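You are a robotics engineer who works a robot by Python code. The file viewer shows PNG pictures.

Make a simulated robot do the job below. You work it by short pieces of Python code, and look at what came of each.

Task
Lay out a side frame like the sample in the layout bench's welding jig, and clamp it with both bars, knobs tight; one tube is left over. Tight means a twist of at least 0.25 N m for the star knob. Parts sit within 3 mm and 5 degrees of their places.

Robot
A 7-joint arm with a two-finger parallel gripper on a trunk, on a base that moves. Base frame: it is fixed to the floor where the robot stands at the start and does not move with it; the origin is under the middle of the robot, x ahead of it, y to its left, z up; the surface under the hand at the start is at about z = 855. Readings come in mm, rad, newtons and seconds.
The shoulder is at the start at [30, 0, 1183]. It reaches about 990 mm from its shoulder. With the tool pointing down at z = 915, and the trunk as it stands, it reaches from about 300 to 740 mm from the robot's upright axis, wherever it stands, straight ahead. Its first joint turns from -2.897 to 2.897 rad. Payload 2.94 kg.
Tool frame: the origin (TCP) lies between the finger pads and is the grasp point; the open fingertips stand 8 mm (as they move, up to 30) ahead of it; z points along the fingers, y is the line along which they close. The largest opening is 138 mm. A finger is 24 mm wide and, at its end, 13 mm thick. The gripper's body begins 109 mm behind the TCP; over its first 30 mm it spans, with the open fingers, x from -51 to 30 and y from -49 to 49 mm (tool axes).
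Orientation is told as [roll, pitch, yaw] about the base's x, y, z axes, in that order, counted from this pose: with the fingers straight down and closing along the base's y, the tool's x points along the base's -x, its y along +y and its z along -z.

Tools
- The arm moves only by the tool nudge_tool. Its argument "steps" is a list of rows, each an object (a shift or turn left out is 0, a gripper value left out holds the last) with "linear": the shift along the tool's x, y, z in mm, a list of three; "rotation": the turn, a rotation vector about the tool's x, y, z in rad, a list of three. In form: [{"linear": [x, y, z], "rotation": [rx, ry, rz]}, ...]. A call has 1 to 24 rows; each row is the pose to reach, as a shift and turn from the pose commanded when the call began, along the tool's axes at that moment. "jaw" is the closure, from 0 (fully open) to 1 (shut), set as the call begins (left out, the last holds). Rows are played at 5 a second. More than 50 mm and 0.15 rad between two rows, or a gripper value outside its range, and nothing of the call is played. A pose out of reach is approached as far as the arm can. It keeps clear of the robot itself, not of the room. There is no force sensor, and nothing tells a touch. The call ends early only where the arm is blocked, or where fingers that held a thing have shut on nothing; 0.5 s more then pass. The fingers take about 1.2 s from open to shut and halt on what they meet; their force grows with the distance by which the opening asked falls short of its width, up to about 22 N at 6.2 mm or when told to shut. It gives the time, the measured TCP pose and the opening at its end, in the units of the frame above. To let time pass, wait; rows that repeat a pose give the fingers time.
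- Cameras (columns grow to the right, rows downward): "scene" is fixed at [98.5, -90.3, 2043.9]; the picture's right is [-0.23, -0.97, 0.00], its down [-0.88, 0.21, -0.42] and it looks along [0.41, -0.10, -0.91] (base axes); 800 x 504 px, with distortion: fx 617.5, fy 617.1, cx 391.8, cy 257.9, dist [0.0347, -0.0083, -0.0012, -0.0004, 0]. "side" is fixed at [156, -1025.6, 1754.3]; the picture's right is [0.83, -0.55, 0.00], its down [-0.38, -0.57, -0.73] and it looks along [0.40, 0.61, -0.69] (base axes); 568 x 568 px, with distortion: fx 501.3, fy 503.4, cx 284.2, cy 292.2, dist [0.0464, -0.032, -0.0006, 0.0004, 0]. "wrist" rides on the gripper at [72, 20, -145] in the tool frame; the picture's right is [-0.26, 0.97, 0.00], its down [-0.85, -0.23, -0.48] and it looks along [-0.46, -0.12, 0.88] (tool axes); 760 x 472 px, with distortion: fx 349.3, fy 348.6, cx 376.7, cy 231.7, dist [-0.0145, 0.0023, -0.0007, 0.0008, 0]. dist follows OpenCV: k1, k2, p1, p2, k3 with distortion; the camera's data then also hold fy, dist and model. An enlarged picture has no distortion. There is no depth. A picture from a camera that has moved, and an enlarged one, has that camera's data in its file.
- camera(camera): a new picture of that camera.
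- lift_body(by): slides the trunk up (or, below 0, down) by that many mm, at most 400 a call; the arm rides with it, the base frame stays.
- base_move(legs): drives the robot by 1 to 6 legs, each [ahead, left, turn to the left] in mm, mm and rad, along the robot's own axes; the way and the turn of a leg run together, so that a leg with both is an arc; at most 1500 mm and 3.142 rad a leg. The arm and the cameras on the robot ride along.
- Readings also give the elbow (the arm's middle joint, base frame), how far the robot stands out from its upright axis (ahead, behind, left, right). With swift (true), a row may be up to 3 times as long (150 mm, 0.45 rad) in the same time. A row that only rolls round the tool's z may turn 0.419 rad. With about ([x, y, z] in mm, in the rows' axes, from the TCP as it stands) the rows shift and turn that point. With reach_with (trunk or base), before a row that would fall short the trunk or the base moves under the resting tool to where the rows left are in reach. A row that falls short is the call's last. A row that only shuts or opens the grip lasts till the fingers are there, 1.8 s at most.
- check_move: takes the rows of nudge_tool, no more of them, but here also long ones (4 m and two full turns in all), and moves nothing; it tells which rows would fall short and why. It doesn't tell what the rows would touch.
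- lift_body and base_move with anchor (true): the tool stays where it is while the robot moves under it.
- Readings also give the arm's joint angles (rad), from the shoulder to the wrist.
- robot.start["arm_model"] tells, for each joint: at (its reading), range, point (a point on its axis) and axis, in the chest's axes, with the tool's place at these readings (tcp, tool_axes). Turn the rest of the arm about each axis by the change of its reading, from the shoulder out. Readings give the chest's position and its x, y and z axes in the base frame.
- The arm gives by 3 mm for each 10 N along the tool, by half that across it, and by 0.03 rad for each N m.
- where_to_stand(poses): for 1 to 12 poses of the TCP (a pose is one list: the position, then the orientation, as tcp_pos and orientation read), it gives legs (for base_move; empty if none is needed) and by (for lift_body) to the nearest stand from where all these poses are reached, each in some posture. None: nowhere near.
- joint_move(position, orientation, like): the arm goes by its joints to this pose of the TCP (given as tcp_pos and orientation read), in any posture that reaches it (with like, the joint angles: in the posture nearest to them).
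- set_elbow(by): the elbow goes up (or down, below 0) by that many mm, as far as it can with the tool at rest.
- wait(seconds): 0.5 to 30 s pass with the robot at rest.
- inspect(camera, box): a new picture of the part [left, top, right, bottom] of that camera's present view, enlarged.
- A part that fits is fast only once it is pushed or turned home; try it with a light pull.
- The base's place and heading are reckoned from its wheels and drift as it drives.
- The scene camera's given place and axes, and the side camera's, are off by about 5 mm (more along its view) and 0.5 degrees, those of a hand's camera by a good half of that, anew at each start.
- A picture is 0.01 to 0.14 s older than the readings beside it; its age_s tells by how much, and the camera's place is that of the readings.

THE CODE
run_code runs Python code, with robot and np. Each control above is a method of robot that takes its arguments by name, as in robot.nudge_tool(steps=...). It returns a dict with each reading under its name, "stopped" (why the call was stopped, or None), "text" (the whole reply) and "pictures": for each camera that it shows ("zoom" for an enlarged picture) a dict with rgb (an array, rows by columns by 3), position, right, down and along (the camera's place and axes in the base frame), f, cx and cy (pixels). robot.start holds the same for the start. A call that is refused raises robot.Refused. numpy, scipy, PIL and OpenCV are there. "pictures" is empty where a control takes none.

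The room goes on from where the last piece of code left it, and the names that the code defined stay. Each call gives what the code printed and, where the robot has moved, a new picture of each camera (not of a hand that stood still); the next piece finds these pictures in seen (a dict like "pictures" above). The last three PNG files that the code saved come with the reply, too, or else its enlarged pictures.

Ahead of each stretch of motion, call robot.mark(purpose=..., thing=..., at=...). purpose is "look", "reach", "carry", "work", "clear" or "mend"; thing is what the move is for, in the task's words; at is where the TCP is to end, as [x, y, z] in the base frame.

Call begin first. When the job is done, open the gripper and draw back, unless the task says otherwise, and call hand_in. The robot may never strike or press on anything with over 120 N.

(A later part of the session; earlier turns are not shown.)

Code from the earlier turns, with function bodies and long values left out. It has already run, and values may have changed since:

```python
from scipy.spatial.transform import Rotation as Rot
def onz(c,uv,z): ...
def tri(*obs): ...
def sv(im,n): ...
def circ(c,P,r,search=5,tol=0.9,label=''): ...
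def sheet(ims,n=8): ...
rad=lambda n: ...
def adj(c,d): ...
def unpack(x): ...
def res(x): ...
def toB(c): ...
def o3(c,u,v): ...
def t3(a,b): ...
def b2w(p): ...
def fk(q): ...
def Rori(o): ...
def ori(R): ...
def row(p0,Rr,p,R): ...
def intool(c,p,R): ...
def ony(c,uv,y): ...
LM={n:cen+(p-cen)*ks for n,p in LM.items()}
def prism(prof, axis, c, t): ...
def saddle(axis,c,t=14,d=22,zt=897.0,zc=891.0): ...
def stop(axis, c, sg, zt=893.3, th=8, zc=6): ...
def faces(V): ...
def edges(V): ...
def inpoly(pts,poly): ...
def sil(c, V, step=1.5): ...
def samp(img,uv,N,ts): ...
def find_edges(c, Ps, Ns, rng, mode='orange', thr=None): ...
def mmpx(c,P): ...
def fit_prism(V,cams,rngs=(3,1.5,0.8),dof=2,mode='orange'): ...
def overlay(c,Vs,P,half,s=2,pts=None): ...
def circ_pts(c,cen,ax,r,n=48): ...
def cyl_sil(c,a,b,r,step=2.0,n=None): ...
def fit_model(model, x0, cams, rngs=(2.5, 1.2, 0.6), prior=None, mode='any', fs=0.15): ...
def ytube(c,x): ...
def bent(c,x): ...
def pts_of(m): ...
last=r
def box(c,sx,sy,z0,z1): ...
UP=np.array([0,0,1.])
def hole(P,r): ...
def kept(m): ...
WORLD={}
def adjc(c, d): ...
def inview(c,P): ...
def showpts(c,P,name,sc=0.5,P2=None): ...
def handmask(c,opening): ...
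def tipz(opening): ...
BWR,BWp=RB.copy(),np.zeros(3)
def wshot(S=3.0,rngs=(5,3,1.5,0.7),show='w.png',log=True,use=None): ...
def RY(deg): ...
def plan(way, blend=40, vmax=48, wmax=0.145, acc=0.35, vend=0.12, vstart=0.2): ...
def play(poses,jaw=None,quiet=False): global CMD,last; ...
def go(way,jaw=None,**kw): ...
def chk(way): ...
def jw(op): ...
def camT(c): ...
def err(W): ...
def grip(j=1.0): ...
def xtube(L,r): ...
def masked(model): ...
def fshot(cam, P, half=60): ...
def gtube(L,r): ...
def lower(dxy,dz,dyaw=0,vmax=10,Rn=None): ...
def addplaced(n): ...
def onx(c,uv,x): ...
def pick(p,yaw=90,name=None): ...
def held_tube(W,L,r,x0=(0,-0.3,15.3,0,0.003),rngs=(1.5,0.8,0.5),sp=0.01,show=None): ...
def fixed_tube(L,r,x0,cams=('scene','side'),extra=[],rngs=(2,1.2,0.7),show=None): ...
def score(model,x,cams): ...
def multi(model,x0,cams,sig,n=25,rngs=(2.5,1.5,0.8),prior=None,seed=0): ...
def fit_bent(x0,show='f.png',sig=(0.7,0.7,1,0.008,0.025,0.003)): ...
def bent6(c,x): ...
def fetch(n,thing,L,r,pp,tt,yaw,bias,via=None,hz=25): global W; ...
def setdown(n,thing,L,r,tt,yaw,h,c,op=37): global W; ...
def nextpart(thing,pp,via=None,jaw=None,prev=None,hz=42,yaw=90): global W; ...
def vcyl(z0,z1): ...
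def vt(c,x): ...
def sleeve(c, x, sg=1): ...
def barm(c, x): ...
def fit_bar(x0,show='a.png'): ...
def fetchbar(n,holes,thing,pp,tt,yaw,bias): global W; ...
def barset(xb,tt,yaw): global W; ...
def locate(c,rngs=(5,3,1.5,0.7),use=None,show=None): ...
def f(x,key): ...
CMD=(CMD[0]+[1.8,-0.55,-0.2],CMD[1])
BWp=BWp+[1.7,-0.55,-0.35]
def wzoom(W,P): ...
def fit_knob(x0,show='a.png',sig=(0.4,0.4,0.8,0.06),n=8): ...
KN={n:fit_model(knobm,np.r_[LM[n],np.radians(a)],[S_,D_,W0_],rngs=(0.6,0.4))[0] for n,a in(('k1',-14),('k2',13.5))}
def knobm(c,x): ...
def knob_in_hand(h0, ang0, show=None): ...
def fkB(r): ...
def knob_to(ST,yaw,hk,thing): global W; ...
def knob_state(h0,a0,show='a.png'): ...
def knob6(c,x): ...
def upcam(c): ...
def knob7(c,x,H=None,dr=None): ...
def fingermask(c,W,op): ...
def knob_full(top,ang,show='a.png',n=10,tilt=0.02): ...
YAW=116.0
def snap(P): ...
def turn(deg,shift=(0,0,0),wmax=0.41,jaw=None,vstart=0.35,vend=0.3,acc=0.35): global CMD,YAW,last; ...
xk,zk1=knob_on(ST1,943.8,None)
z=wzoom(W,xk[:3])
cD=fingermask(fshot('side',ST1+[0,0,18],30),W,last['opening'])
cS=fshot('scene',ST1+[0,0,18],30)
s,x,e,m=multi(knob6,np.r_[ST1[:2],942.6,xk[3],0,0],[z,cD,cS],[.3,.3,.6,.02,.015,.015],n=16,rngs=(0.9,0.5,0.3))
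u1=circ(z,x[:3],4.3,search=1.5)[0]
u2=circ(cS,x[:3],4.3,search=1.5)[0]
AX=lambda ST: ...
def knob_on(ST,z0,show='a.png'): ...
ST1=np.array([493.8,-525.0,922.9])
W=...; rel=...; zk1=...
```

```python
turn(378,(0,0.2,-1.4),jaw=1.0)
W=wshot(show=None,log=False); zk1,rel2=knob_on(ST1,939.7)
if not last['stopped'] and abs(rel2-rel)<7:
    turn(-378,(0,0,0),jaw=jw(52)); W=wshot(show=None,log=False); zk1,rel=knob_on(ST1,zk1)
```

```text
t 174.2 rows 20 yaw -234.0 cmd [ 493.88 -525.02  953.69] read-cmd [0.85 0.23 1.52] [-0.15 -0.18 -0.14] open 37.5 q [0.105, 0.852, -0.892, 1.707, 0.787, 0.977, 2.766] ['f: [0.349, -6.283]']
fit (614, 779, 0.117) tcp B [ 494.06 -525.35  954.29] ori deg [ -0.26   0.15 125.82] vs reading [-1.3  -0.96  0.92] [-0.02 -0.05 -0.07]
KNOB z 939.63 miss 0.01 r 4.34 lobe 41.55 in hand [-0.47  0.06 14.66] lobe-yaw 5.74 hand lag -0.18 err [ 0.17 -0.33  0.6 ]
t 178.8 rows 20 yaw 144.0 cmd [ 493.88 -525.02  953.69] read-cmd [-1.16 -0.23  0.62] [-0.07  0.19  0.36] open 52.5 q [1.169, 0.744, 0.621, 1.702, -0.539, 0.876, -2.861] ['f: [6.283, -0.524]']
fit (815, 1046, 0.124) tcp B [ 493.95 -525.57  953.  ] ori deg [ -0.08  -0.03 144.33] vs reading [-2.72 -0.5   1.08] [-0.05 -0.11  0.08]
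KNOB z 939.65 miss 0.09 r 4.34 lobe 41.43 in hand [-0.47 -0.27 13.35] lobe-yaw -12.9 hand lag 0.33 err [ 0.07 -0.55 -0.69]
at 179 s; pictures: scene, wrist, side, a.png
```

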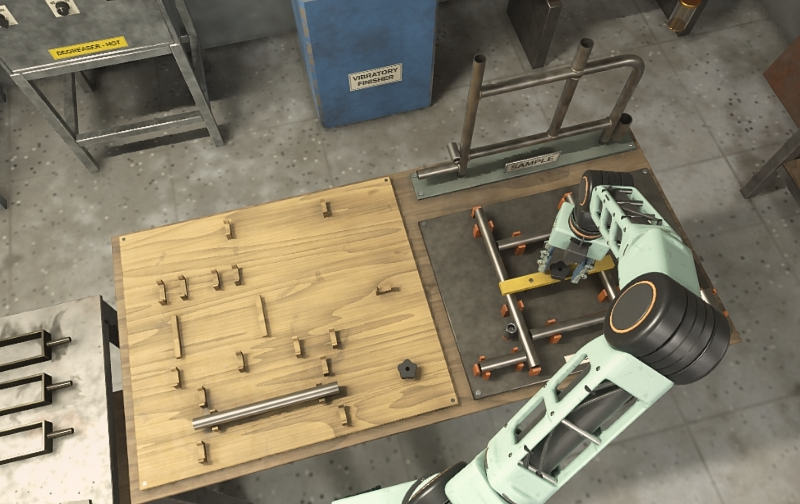

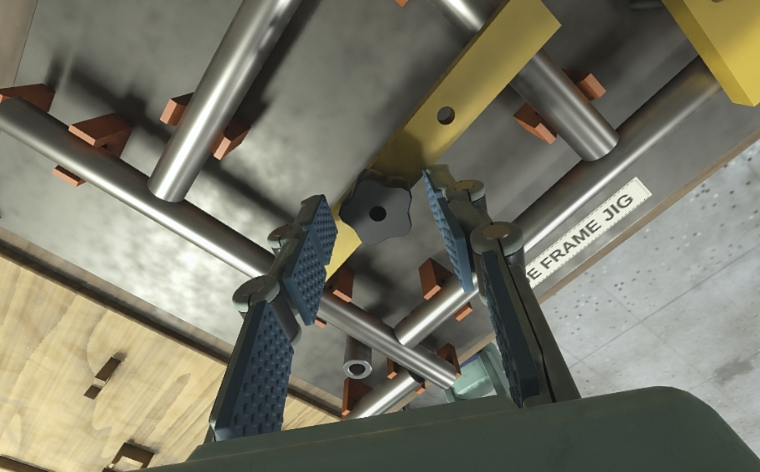

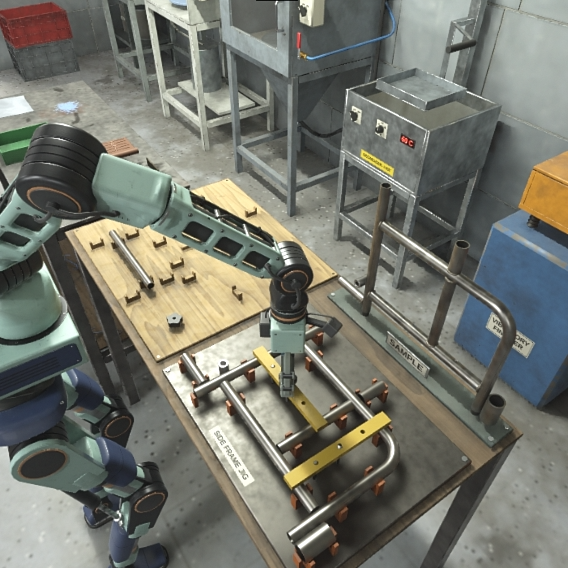

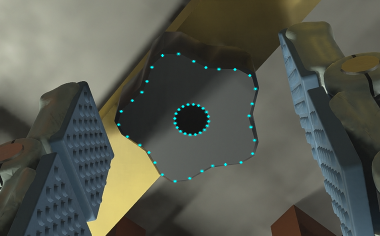

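```python
turn(335,(0,0.1,-1.2),jaw=1.0,vend=0.15,acc=0.25)
W=wshot(show=None,log=False); zk1,rel2=knob_on(ST1,938.5)
```

```text
t 183.9 rows 19 yaw -191.0 cmd [ 493.88 -524.92  952.49] read-cmd [0.16 0.55 1.22] [ 0.01  0.06 -0.  ] open 37.5 q [0.197, 0.784, -0.737, 1.705, 0.646, 0.909, 2.108] ['f: [1.222, -6.283]']
fit (853, 1014, 0.101) tcp B [ 494.11 -525.11  951.83] ori deg [ -0.15   0.19 168.99] vs reading [-0.36  0.26  0.71] [ 0.02 -0.18 -0.16]
KNOB z 938.54 miss 0.13 r 4.34 lobe 66.65 in hand [-0.4   0.1  13.29] lobe-yaw -12.34 hand lag -0.01 err [ 0.23 -0.2  -0.66]
at 184 s; pictures: scene, wrist, side, a.png
```

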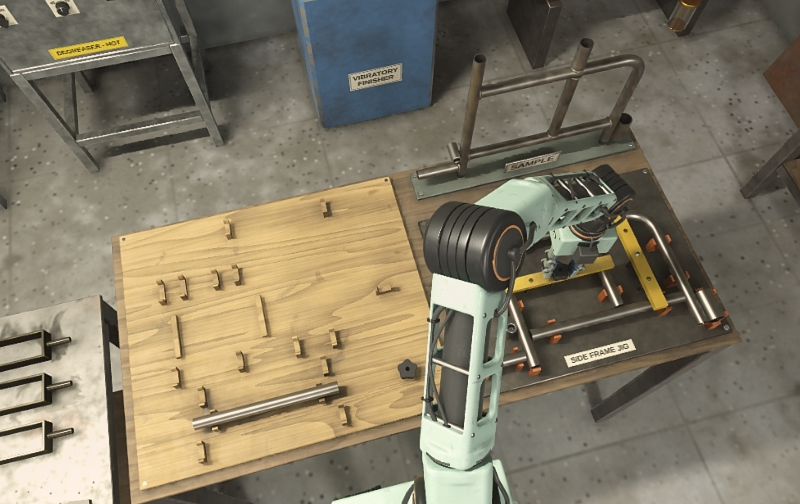

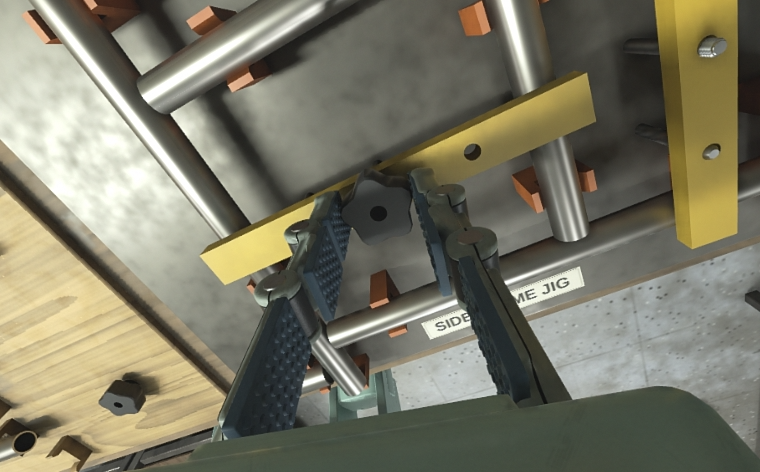

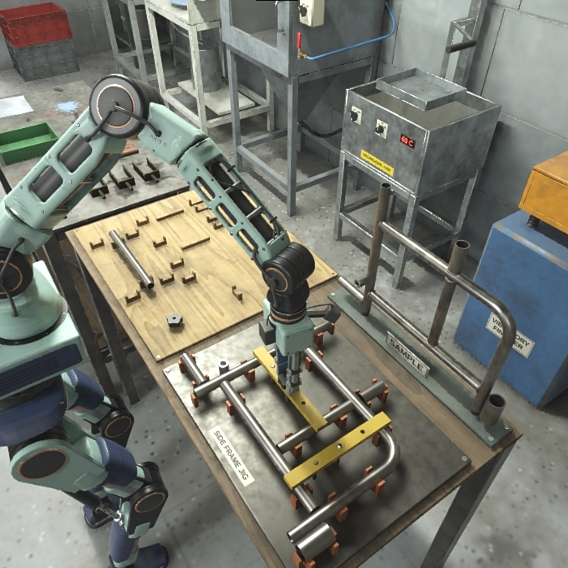

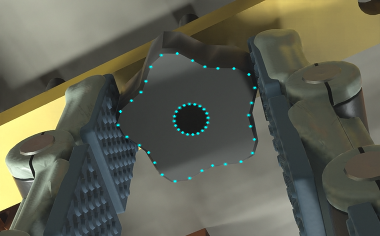

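```python
turn(50,(0,0,-0.2),wmax=0.16,vstart=0.6,vend=0.4)
W=wshot(show=None,log=False); zk1,rel2=knob_on(ST1,938.4)
```

```text
t 185.7 rows 7 yaw -241.0 cmd [ 493.88 -524.92  952.29] read-cmd [-0.05  0.35  1.22] [-0.02 -0.08  0.09] open 37.5 q [0.091, 0.867, -0.913, 1.707, 0.81, 0.986, 2.873] ['f: [0.349, -6.283]']
fit (578, 742, 0.095) tcp B [ 494.1  -525.27  951.79] ori deg [ -0.06   0.19 118.93] vs reading [-0.38  0.81 -0.25] [-0.2   0.03 -0.11]
KNOB z 938.45 miss 0.05 r 4.33 lobe 16.78 in hand [-0.41  0.1  13.34] lobe-yaw -12.15 hand lag -0.07 err [ 0.21 -0.36 -0.5 ]
at 186 s; pictures: scene, wrist, side, a.png
```

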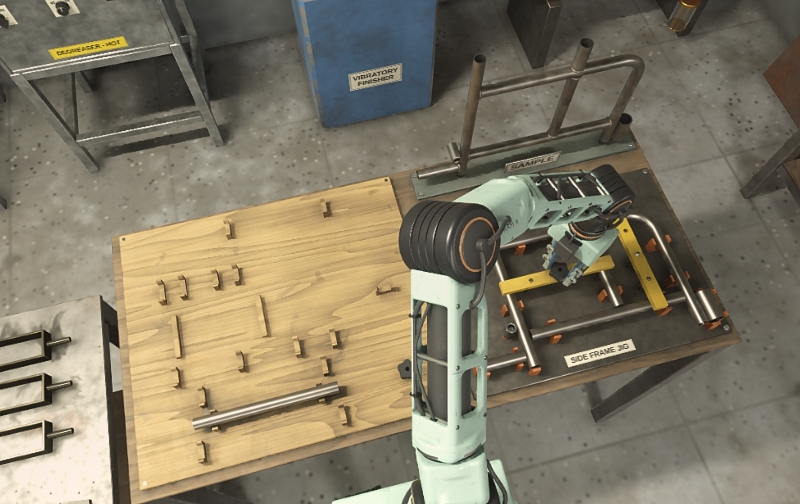

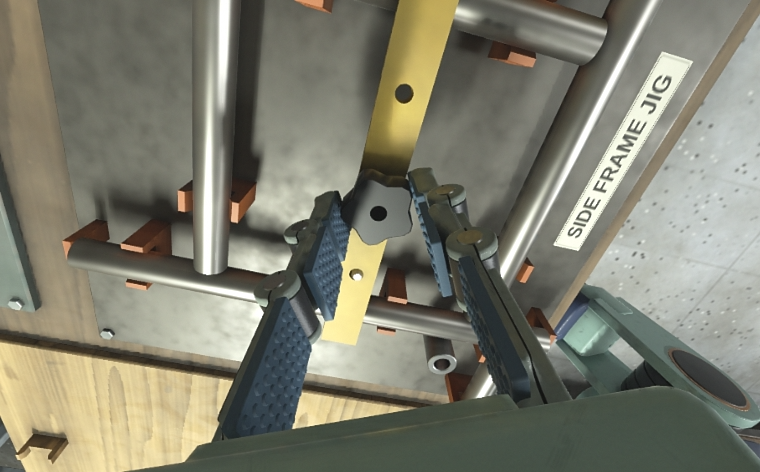

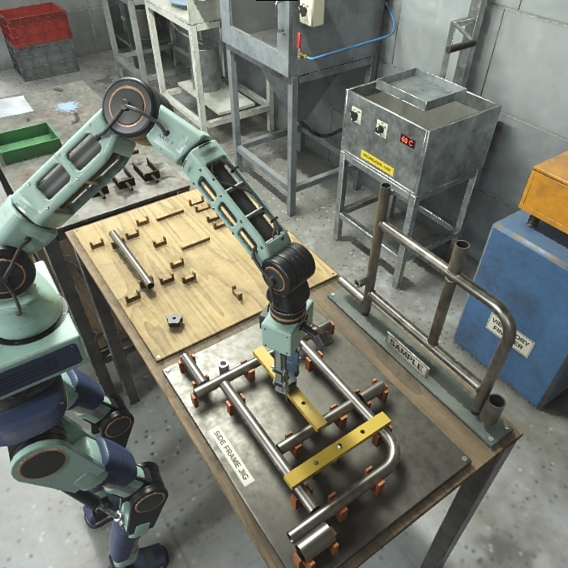

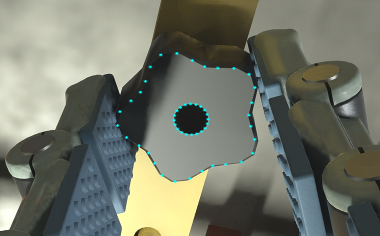

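```python
turn(-314,(0,0,0),jaw=jw(52))
turn(70,(0,0,-0.2),wmax=0.2,jaw=1.0,vstart=0.5,vend=0.35)
W=wshot(show=None,log=False); zk1,rel2=knob_on(ST1,938.2)
```

```text
t 190.5 rows 17 yaw 73.0 cmd [ 493.88 -524.92  952.29] read-cmd [ 0.06  0.45 -0.08] [-0.25 -0.04 -0.03] open 51.5 q [0.97, 0.672, 0.335, 1.709, -0.291, 0.806, -1.798] ['of: [5.76, -1.745]']
t 192.9 rows 9 yaw 3.0 cmd [ 493.88 -524.92  952.09] read-cmd [1.25 0.33 0.32] [-0.04 -0.29  0.99] open 37.1 q [0.757, 0.646, 0.047, 1.71, -0.037, 0.782, -0.785] ['f: [4.538, -2.967]']
fit (793, 939, 0.102) tcp B [ 494.56 -524.95  952.1 ] ori deg [-0.14 -0.32  3.85] vs reading [-0.06  1.16  0.48] [-0.05 -0.03 -0.01]
KNOB z 938.35 miss 0.03 r 4.35 lobe 46.94 in hand [ 0.84  0.06 13.75] lobe-yaw -10.91 hand lag 0.85 err [ 0.68 -0.03  0.01]
at 193 s; pictures: scene, wrist, side, a.png
```

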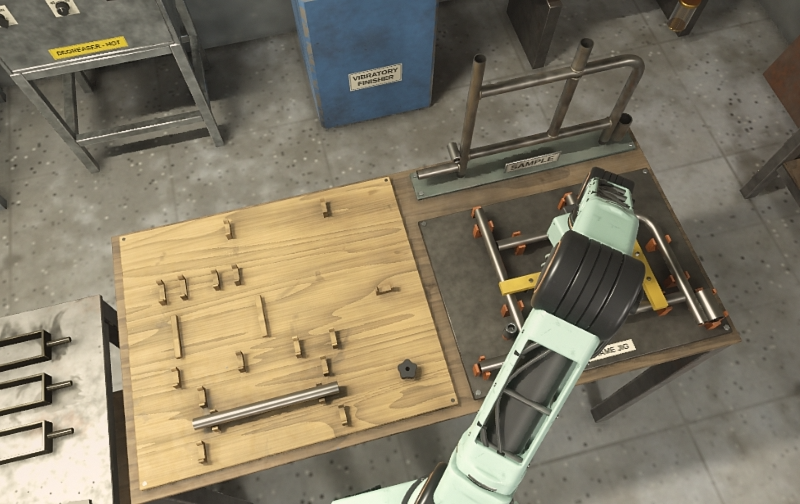

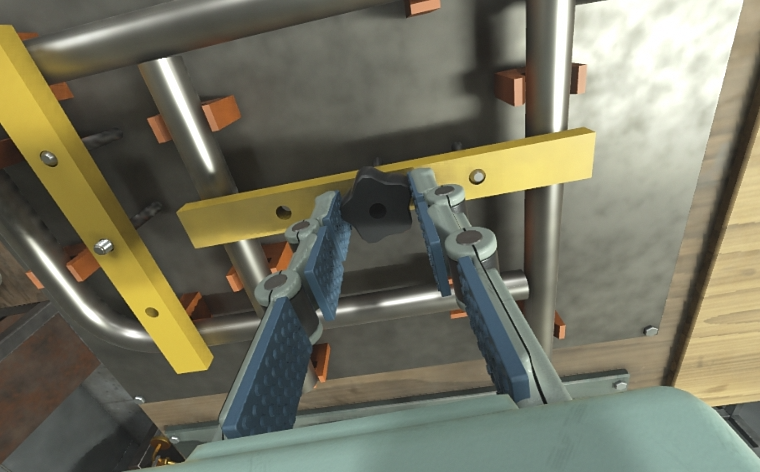

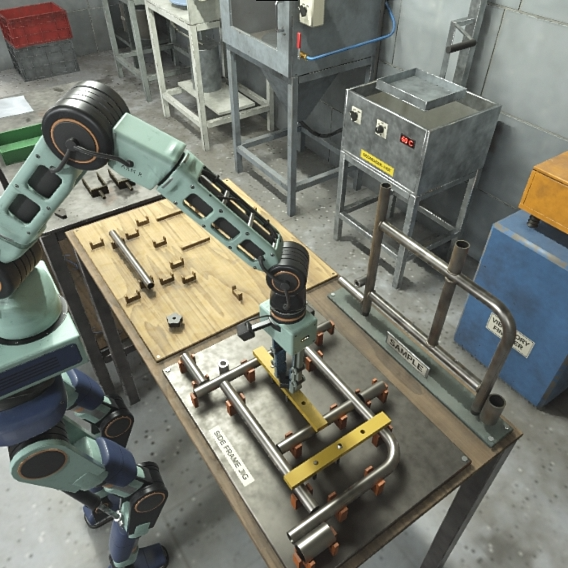

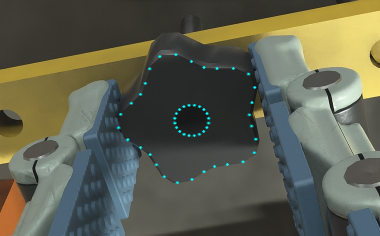

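```python
robot.mark(purpose='clear',thing='first star knob',at=list(b2w(CMD[0]+[0,0,50]))); grip(jw(52))
W=wshot(show=None,log=False); knob_on(ST1,938.3,show=None)
cc=fshot('side',LM['k1'],30); Q=circ(cc,LM['k1'],4.3,search=3)[1]; print('second knob',Q); assert np.linalg.norm(Q-LM['k1'])<1
yk=np.degrees(KN['k1'][3])+90+2+36; pk=KN['k1'][:3]+[0,0,14.0]; print(yk,pk)
robot.mark(purpose='reach',thing='second star knob',at=list(b2w(pk))); p=CMD[0]
go([(p+[0,0,60],CMD[1]),(pk+[0,0,95],RY(yk)),(pk+[0,0,32],RY(yk))],blend=[(28,60),(70,45)],vmax=45)
W=wshot(show=None); print(err(W))
z=wzoom(W,LM['k1']); uv,Q,r,im=circ(z,LM['k1'],4.3,search=3); print(Q,r,'in hand',W['R'].T@(Q-W['p'])); sv(im,'a.png')
```

```text
t 193.4 rows 1 cmd [ 493.88 -524.92  952.09] read-cmd [-1.45  0.18 -0.58] [-0.07  0.17 -0.22] open 52.1 q [0.752, 0.649, 0.04, 1.703, -0.037, 0.792, -0.768] chest z 1183.9
fit (759, 925, 0.087) tcp B [ 493.25 -524.7   951.98] ori deg [0.01 0.14 2.86] vs reading [-0.37  1.28 -0.01] [ 0.15  0.01 -0.08]
KNOB z 938.31 miss 0.01 r 4.34 lobe 46.92 in hand [-0.57 -0.34 13.67] lobe-yaw -9.93 hand lag -0.14 err [-0.64  0.22 -0.11]
second knob [ 394.07 -190.7   880.74]
114.37481499317327 [ 394.11 -190.74  894.75]
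t 197.4 rows 18 cmd [ 394.11 -190.74  926.75] read-cmd [-0.34  0.07 -0.34] [0.06 0.15 0.02] open 52.1 q [0.469, 0.309, 0.457, 2.524, -0.38, 0.365, -1.691] chest z 1183.9
fit (116, 124, 0.062) tcp B [ 393.5  -190.86  925.84] ori deg [  0.23   0.08 114.36] vs reading [0.11 1.49 0.97] [-0.29  0.2  -0.11]
[-0.61 -0.12 -0.91]
[ 394.07 -190.73  880.74] 4.304968658719229 in hand [ 0.06 -0.75 45.1 ]
at 197 s; pictures: scene, wrist, side, a.png
```

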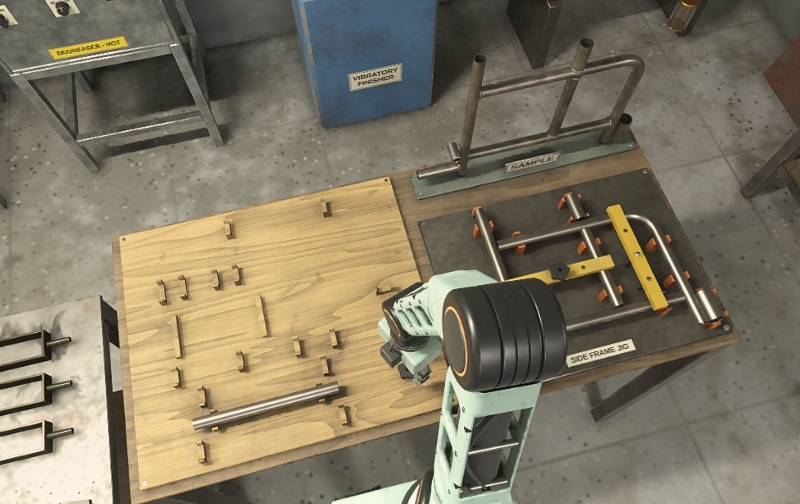

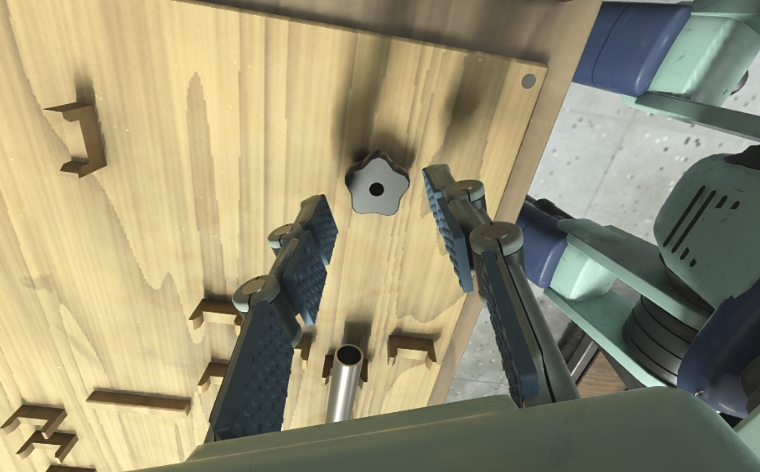

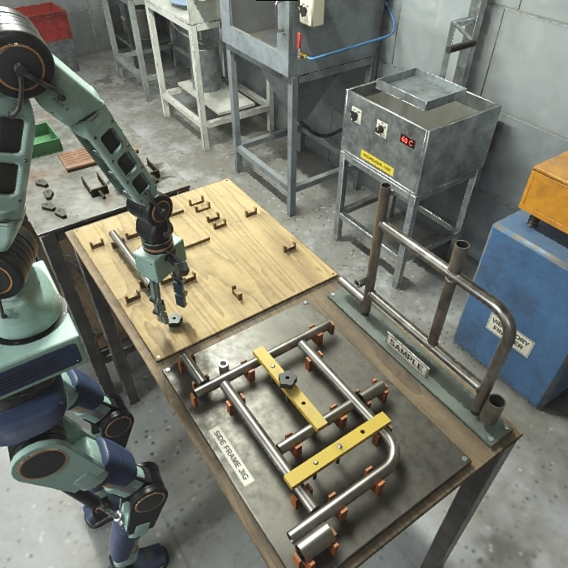

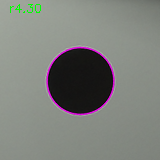

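```python
pick(pk,yk); assert 34<last['opening']<39
W=wshot(show=None,log=False); WORLD.pop('k1')
z=wzoom(W,LM['k1']); uv,Q,r,im=circ(z,LM['k1'],4.3,search=3); hk=W['R'].T@(Q-W['p']); print(Q,r,'in hand',hk)
ST2=np.array([493.8,-693.1,922.9]); YAW=124.0
knob_to(ST2+[0,-0.4,0],YAW,hk,'second star knob')
print([l for l in last['text'].split('\n') if 'allow' in l])
def knob_held(show='a.png'):
    top=W['p']+W['R']@hk; z=wzoom(W,top); uv,Q,r,im=circ(z,top,4.3,search=2); ims=[im]; print('top by grip depth',Q,round(r,3))
    for k in('side','scene'):
        c=fshot(k,top,30); u2,Q2,r2,im=circ(c,Q,4.25,search=1.0,tol=0.6); ims.append(im); print(k,*tri((z,uv),(c,u2)),round(r2,2))
    sv(sheet(ims,3),show); return Q
top=knob_held()
```

```text
t 198.5 rows 4 cmd [ 394.53 -190.65  895.39] read-cmd [-1.86  0.41  0.93] [0.06 0.15 0.02] open 52.1 q [0.346, 0.407, 0.325, 2.527, -0.506, 0.26, -1.573] chest z 1183.9
t 199.9 rows 1 cmd [ 394.53 -190.65  895.39] read-cmd [-1.86  0.41  1.13] [0.06 0.15 0.02] open 37.3 q [0.344, 0.407, 0.325, 2.527, -0.506, 0.26, -1.571] chest z 1183.9
fit (52, 62, 0.064) tcp B [ 392.24 -191.27  894.66] ori deg [  0.04   0.   114.23] vs reading [-1.59  0.51  0.61] [-0.13  0.08 -0.19]
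[ 392.11 -191.74  880.74] 4.299236416802006 in hand [ 0.37  0.3  13.92]
t 204.1 rows 19 cmd [ 493.84 -693.03  962.32] read-cmd [-1.19  0.45  1.3 ] [ 0.16 -0.03 -0.04] open 37.3 q [1.091, 0.983, 0.346, 1.077, -0.318, 1.131, -2.941] chest z 1184.3
fit (1193, 1478, 0.095) tcp B [ 492.94 -693.12  961.32] ori deg [ -0.09  -0.03 123.93] vs reading [ 0.05 -1.17  0.26] [-0.05 -0.04 -0.1 ]
["joints allow a turn about the tool's z of: [6.283, -0.175]"]
top by grip depth [ 492.93 -693.61  947.4 ] 4.313
side [ 492.61 -691.99  945.44] [0.6809700450839521, 0.6809700450841372] 4.56
scene [ 492.88 -693.19  946.56] [0.09551101803498398, 0.09551101803509643] 4.33
at 204 s; pictures: scene, wrist, side, a.png
```

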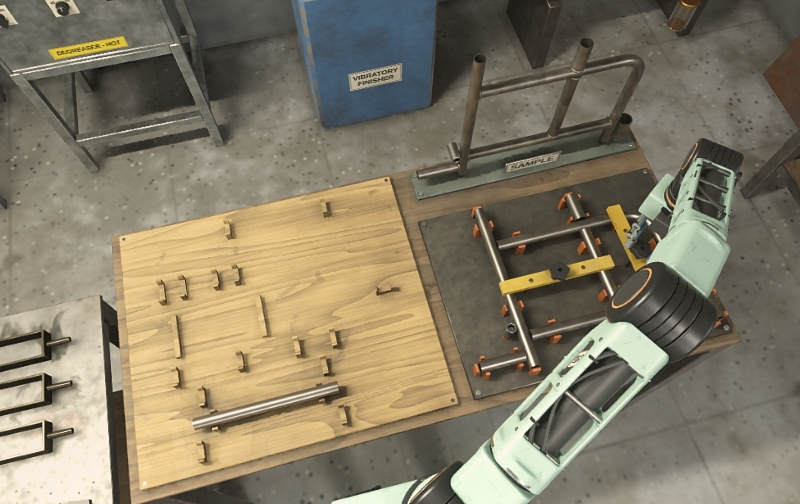

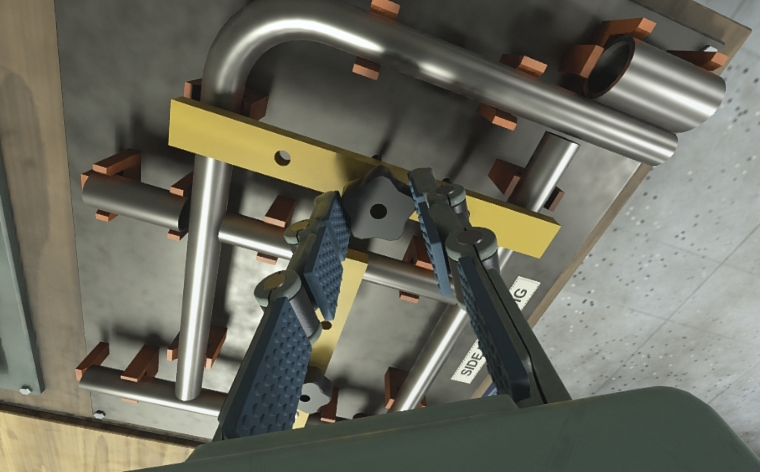

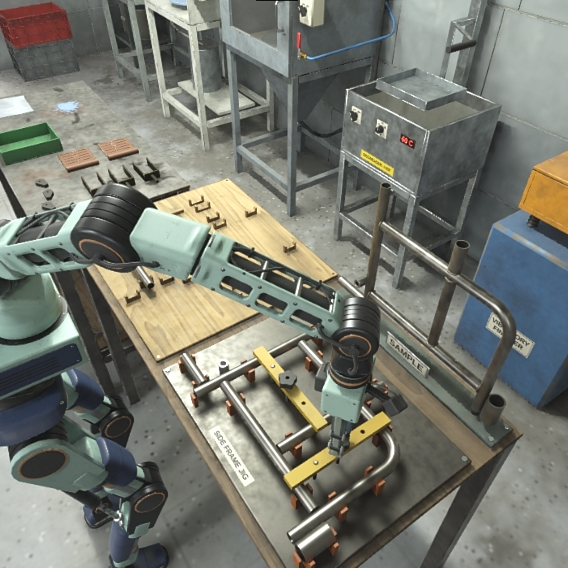

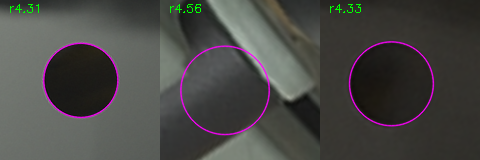

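```python
hk=W['R'].T@(np.array([492.88,-693.19,946.6])-W['p']); print(hk)
p=CMD[0]; play([(p+np.array(v),CMD[1]) for v in((0.55,0,-0.7),(0.75,0.05,-2.3),(0.75,0.05,-4.4),(0.75,0.05,-6.0))])
W=wshot(show=None); print(err(W)); top=knob_held()
print(robot.check_move(steps=[dict(rotation=[0,0,float(np.radians(a))]) for a in(90,180,270,340,360,375,385)])['text'])
```

```text
[ 0.04  0.11 14.72]
t 205.0 rows 4 cmd [ 494.59 -692.98  956.32] read-cmd [0.36 0.56 2.8 ] [ 0.16 -0.03 -0.04] open 37.3 q [1.086, 0.993, 0.346, 1.068, -0.318, 1.133, -2.939] chest z 1184.4
fit (1185, 1463, 0.094) tcp B [ 494.03 -693.08  958.2 ] ori deg [ -0.06  -0.11 123.89] vs reading [-0.08 -0.84  0.24] [-0.15  0.02 -0.09]
[-0.55 -0.11  1.89]
top by grip depth [ 494.01 -693.3   943.49] 4.323
side [ 493.81 -692.16  942.29] [0.5441013008232164, 0.5441013008233733] 4.58
scene [ 493.94 -693.1   943.05] [0.0017490588443516723, 0.0017490588442968193] 4.33
would fall short: row 7 (row 7: joint 7 at its end (1 is at the shoulder); short by 0.0 mm and 0.052 rad; another posture of the arm reaches the last pose; with reach_with the robot looks for a place from which the rows are in reach)
at 205 s; pictures: scene, wrist, side, a.png
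```

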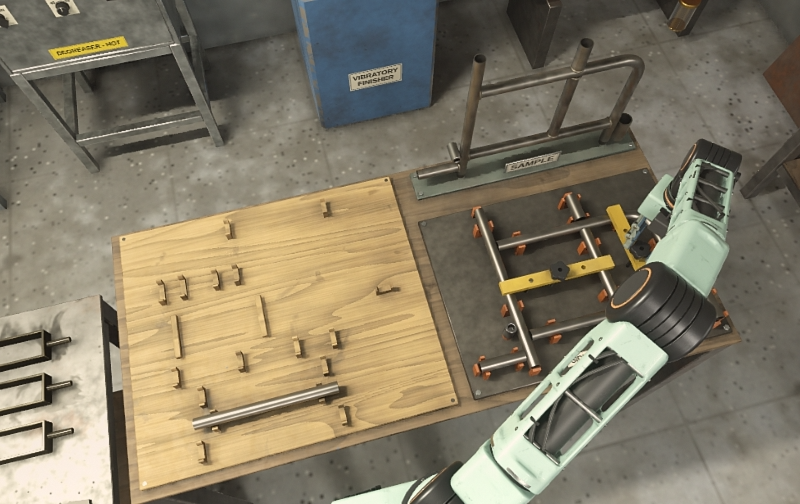

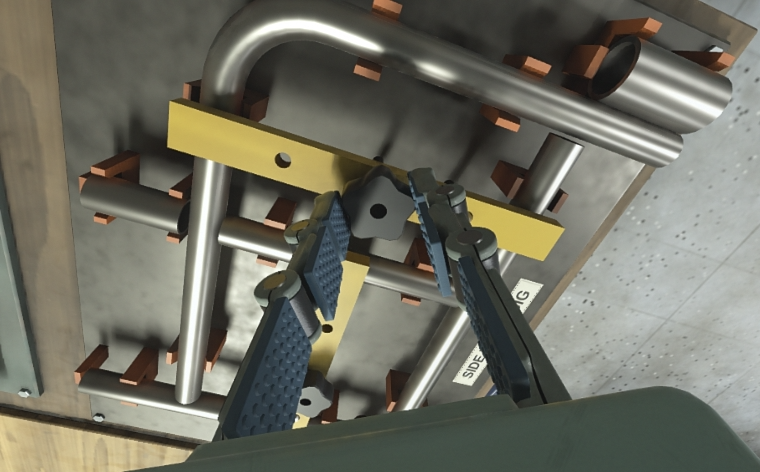

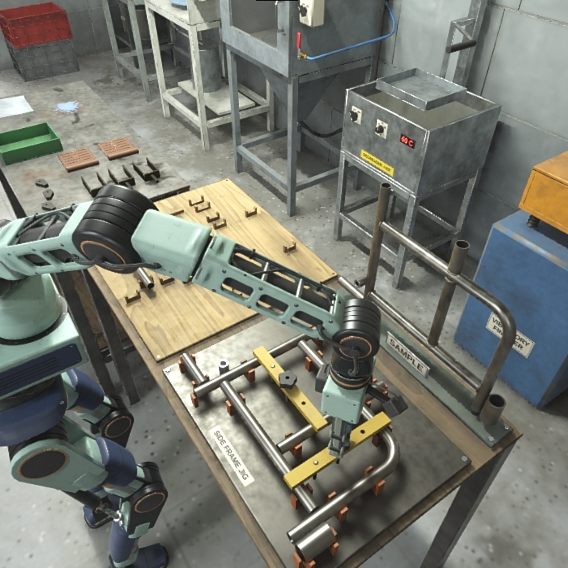

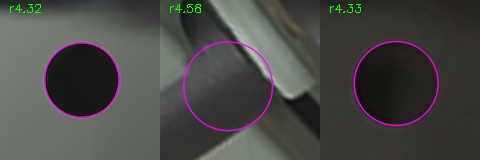

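```python
robot.mark(purpose='work',thing='second star knob',at=list(b2w([493.8,-693.1,953])))
z0=W['p'][2]; turn(372,(-0.4,0,-0.8),wmax=0.36,vstart=0.2,acc=0.25)
W=wshot(show=None,log=False); zk2,rel=knob_on(ST2,942); print('sank',z0-W['p'][2])
if not last['stopped']:
    zb=W['p'][2]; p=CMD[0]; up=err(W)[2]+2.4; play([(p+[0,0,up/2],CMD[1]),(p+[0,0,up],CMD[1])])
    W=wshot(show=None,log=False); print('rose',W['p'][2]-zb); zk2,rel=knob_on(ST2,zk2)
```

```text
t 209.8 rows 22 yaw -248.0 cmd [ 494.19 -692.98  955.52] read-cmd [-0.54  0.48  2.7 ] [0.03 0.07 0.28] open 37.3 q [0.513, 1.134, -0.883, 1.073, 0.827, 1.264, 2.991] [' of: [0.0, -6.283]']
fit (914, 1130, 0.099) tcp B [ 493.99 -693.05  956.81] ori deg [ -0.13   0.01 112.28] vs reading [-0.45  0.01  0.9 ] [ 0.03 -0.03 -0.05]
KNOB z 941.77 miss 0.14 r 4.32 lobe 55.73 in hand [ 0.01  0.09 15.04] lobe-yaw 33.45 hand lag 0.28 err [-0.2  -0.07  1.29]
sank 1.3922082841417023
t 210.5 rows 2 cmd [ 494.19 -692.98  959.21] read-cmd [-0.54  0.48 -1.  ] [ 0.07 -0.03  0.28] open 37.3 q [0.513, 1.131, -0.883, 1.079, 0.827, 1.26, 2.99] chest z 1183.9
fit (914, 1130, 0.092) tcp B [ 493.94 -693.04  956.83] ori deg [ -0.18   0.03 112.25] vs reading [-0.44  0.01  0.93] [ 0.03 -0.03 -0.07]
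rose 0.019652834308658385
KNOB z 941.79 miss 0.12 r 4.33 lobe 55.7 in hand [ 0.02  0.09 15.04] lobe-yaw 33.45 hand lag 0.25 err [-0.24 -0.07 -2.38]
at 210 s; pictures: scene, wrist, side, a.png
```

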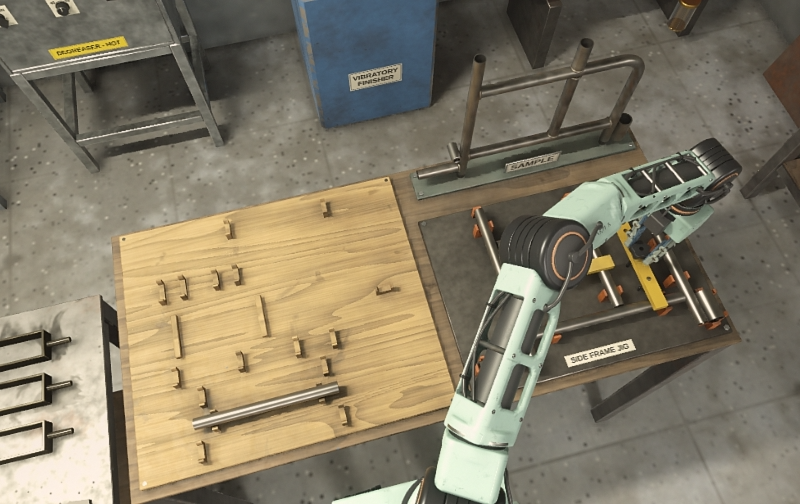

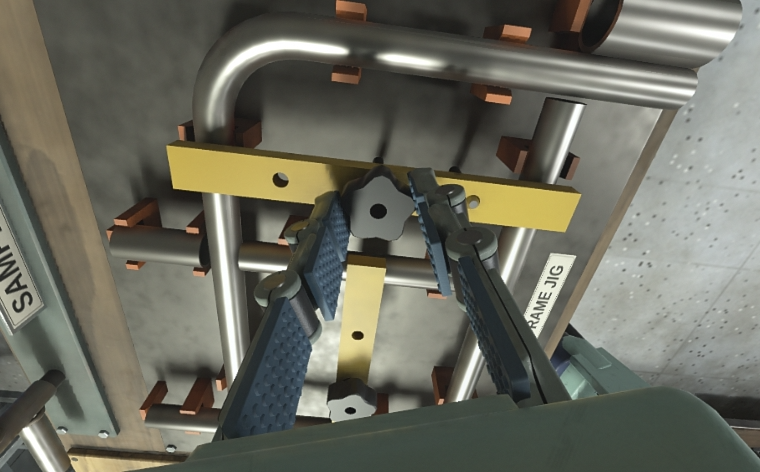

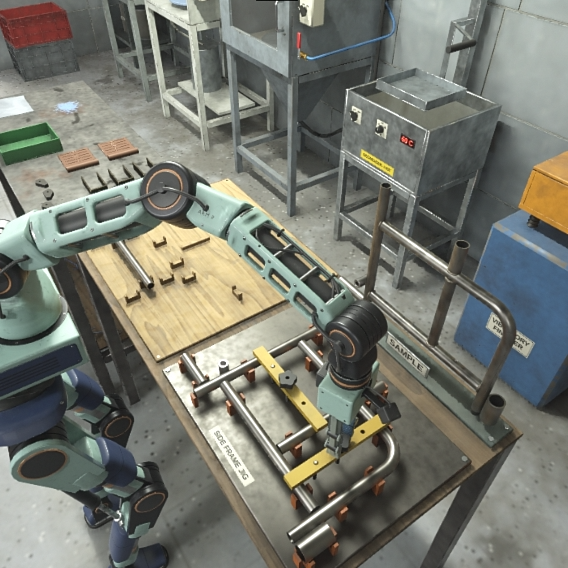

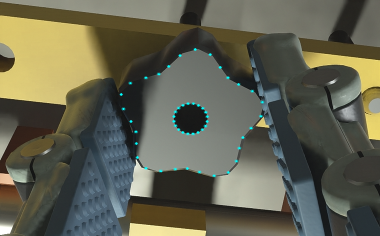

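```python
def okturn(deg): return 'every row' in robot.check_move(steps=[dict(rotation=[0,0,float(np.radians(a))]) for a in np.linspace(0,deg,19)[1:]])['text']
def most(deg):
    while not okturn(deg): deg-=np.sign(deg)*3
    return deg
for i in range(2):
    turn(most(YAW-128),(0,0,-3.0 if i==0 else 0),jaw=jw(52)); assert not last['stopped']
    W=wshot(show=None,log=False); zk2,rel=knob_on(ST2,zk2)
    turn(most(YAW+248),(0,0,-1.35),jaw=1.0); assert not last['stopped']
    W=wshot(show=None,log=False); zk2,rel2=knob_on(ST2,zk2-1.3)
    if abs((rel2-rel+36)%72-36)>5: break
```

```text
t 215.2 rows 20 yaw 128.0 cmd [ 494.19 -692.98  956.21] read-cmd [-0.36 -0.52  1.4 ] [ 0.03  0.24 -0.02] open 52.4 q [1.101, 1.0, 0.375, 1.072, -0.351, 1.129, -2.993] ['f: [6.283, -0.175]']
fit (1171, 1490, 0.105) tcp B [ 494.31 -693.78  955.67] ori deg [  0.08  -0.07 128.04] vs reading [-0.62  0.4  -0.92] [ 0.02 -0.08 -0.04]
KNOB z 941.55 miss 0.1 r 4.33 lobe 55.48 in hand [-0.8  -0.13 14.12] lobe-yaw 17.43 hand lag 0.04 err [ 0.12 -0.8  -0.54]
t 220.0 rows 20 yaw -248.0 cmd [ 494.19 -692.98  954.86] read-cmd [-0.26 -0.72  0.35] [ 0.02 -0.05  0.1 ] open 37.6 q [0.52, 1.133, -0.869, 1.075, 0.815, 1.253, 2.998] [' of: [0.0, -6.283]']
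fit (920, 1128, 0.095) tcp B [ 494.23 -693.66  954.21] ori deg [ -0.13   0.02 112.12] vs reading [-0.19 -0.51 -0.22] [-0.01  0.06 -0.03]
KNOB z 940.47 miss 0.12 r 4.34 lobe 40.05 in hand [-0.65  0.1  13.74] lobe-yaw 17.94 hand lag 0.12 err [ 0.04 -0.68 -0.65]
t 224.7 rows 20 yaw 128.0 cmd [ 494.19 -692.98  954.86] read-cmd [-0.43  1.08  0.05] [-0.15  0.1   0.26] open 52.3 q [1.103, 0.997, 0.374, 1.08, -0.351, 1.122, -2.997] ['f: [6.283, -0.175]']
fit (1177, 1499, 0.1) tcp B [ 493.37 -693.29  954.16] ori deg [  0.07   0.02 128.25] vs reading [ 0.68  0.48 -0.39] [ 0.02 -0.02  0.04]
KNOB z 940.26 miss 0.12 r 4.33 lobe 39.92 in hand [ 0.14 -0.58 13.89] lobe-yaw 1.67 hand lag 0.25 err [-0.82 -0.31 -0.7 ]
t 229.5 rows 20 yaw -248.0 cmd [ 494.19 -692.98  953.51] read-cmd [-0.24  0.38  0.2 ] [ 0.02 -0.05 -0.13] open 37.3 q [0.517, 1.134, -0.873, 1.079, 0.822, 1.253, 2.998] [' of: [0.0, -6.283]']
fit (876, 1087, 0.096) tcp B [ 493.9  -692.96  953.  ] ori deg [ -0.24  -0.02 111.91] vs reading [0.53 0.35 0.46] [-0.   -0.08 -0.01]
KNOB z 939.19 miss 0.12 r 4.34 lobe 23.13 in hand [ 0.12  0.09 13.81] lobe-yaw 1.22 hand lag -0.09 err [-0.28  0.01 -0.51]
at 229 s; pictures: scene, wrist, side, a.png
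```

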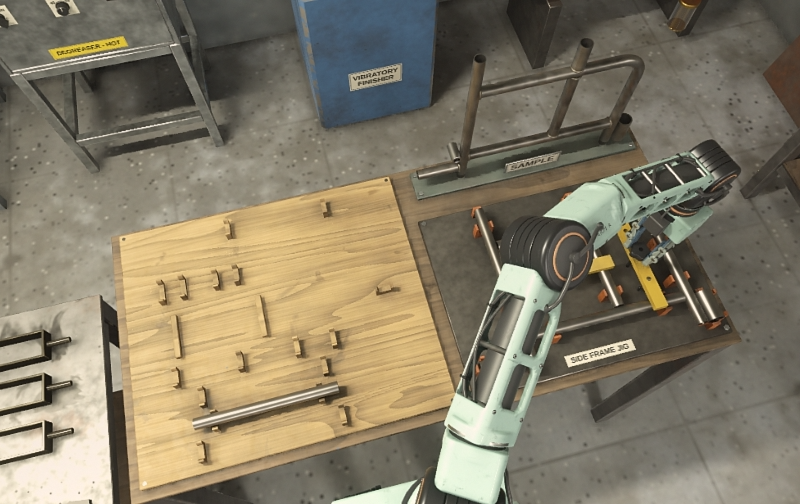

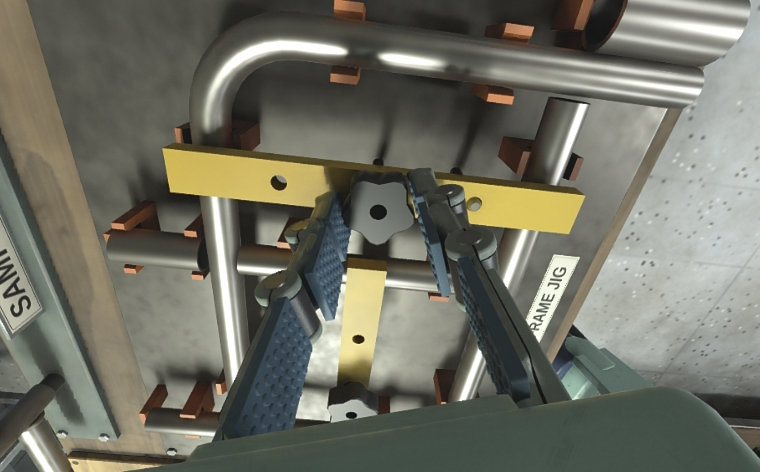

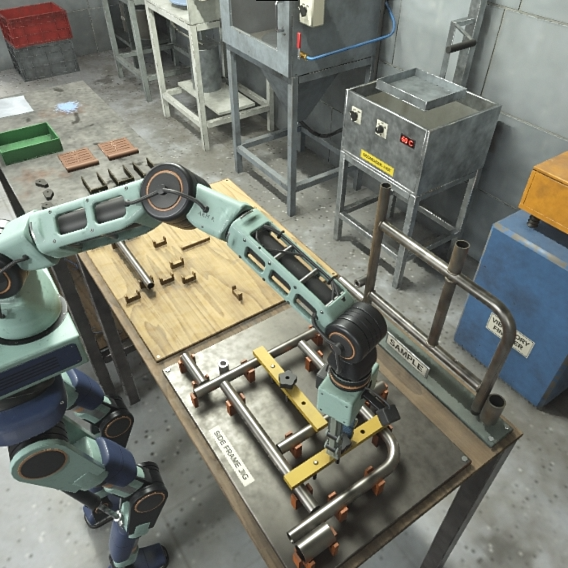

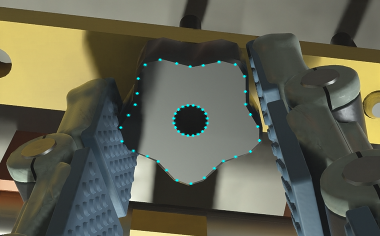

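```python
turn(-370,(0,0,0),jaw=jw(52)); assert not last['stopped']
W=wshot(show=None,log=False); zk2,rel=knob_on(ST2,zk2)
turn(300,(0,0,-0.8),jaw=1.0,vend=0.12,acc=0.2)
W=wshot(show=None,log=False); zk2,rel2=knob_on(ST2,938.2)
```

```text
t 234.0 rows 19 yaw 122.0 cmd [ 494.19 -692.98  953.51] read-cmd [-0.15 -0.12  0.5 ] [-0.01  0.13  0.02] open 51.8 q [1.077, 0.993, 0.321, 1.077, -0.302, 1.114, -2.913] ['f: [6.283, -0.175]']
fit (1111, 1410, 0.097) tcp B [ 493.83 -693.6   953.35] ori deg [  0.03   0.04 122.  ] vs reading [0.07 0.38 1.62] [ 0.04 -0.08 -0.03]
KNOB z 939.06 miss 0.1 r 4.33 lobe 23.02 in hand [-0.43 -0.35 14.29] lobe-yaw -8.98 hand lag -0.0 err [-0.36 -0.63 -0.16]
t 238.3 rows 18 yaw -178.0 cmd [ 494.19 -692.98  952.71] read-cmd [0.96 0.46 0.4 ] [0.06 0.06 0.13] open 37.4 q [0.592, 1.075, -0.681, 1.073, 0.639, 1.19, 1.852] ['f: [1.222, -5.411]']
fit (984, 1149, 0.097) tcp B [ 494.2  -693.12  952.16] ori deg [  -0.25    0.11 -177.87] vs reading [-0.55 -1.43  1.07] [ 0.04 -0.03  0.08]
KNOB z 938.09 miss 0.04 r 4.34 lobe 12.1 in hand [-0.44  0.07 14.07] lobe-yaw -8.02 hand lag 0.13 err [ 0.02 -0.14 -0.55]
at 238 s; pictures: scene, wrist, side, a.png
```

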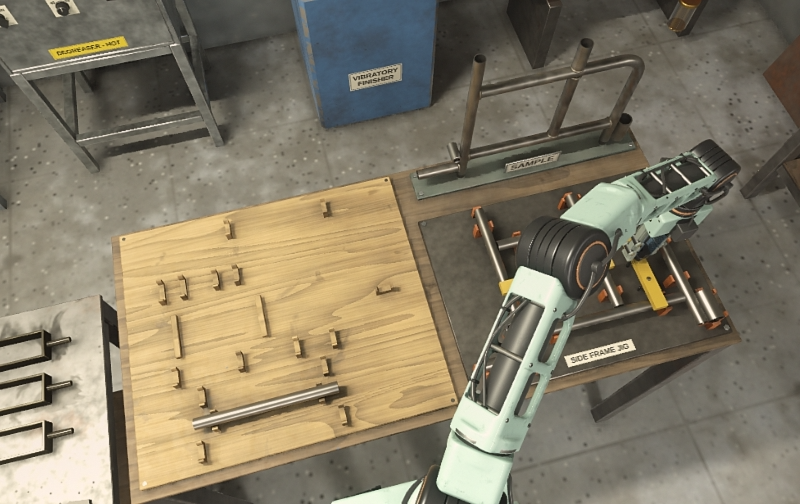

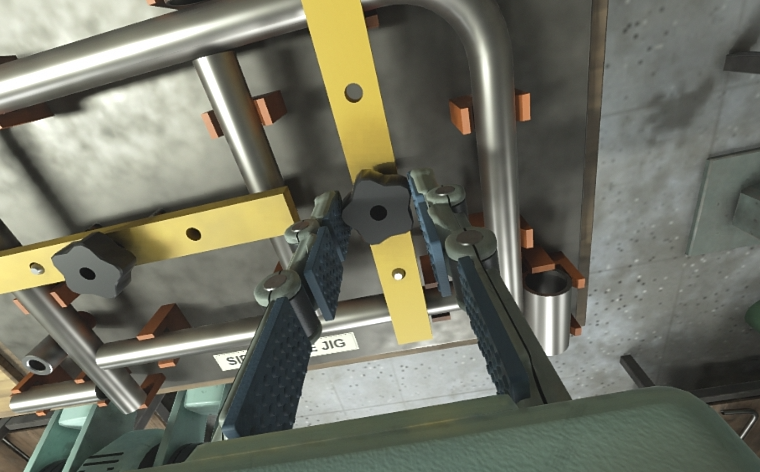

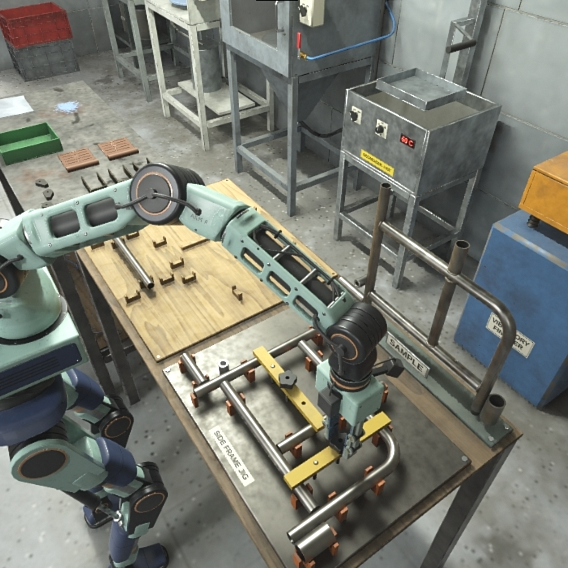

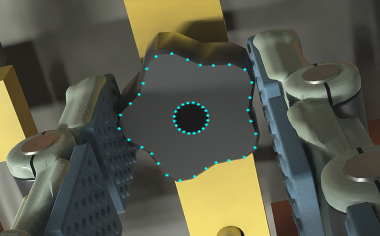

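```python
turn(most(65),(0,0,-0.2),wmax=0.18,vstart=0.6,vend=0.35)
W=wshot(show=None,log=False); zk2,rel2=knob_on(ST2,938.0)
```

```text
t 240.5 rows 8 yaw -243.0 cmd [ 494.19 -692.98  952.51] read-cmd [ 0.94 -0.64  1.  ] [-0.08  0.02  0.38] open 36.8 q [0.517, 1.141, -0.88, 1.072, 0.829, 1.257, 2.904] ['f: [0.175, -6.283]']
fit (1109, 1361, 0.095) tcp B [ 494.52 -694.04  951.97] ori deg [ -0.12   0.   117.31] vs reading [-0.57  0.65 -0.98] [ 0.02 -0.11 -0.08]
KNOB z 937.98 miss 0.16 r 4.33 lobe 25.96 in hand [-1.13  0.09 14.  ] lobe-yaw -1.35 hand lag 0.31 err [ 0.34 -1.07 -0.54]
at 240 s; pictures: scene, wrist, side, a.png
```

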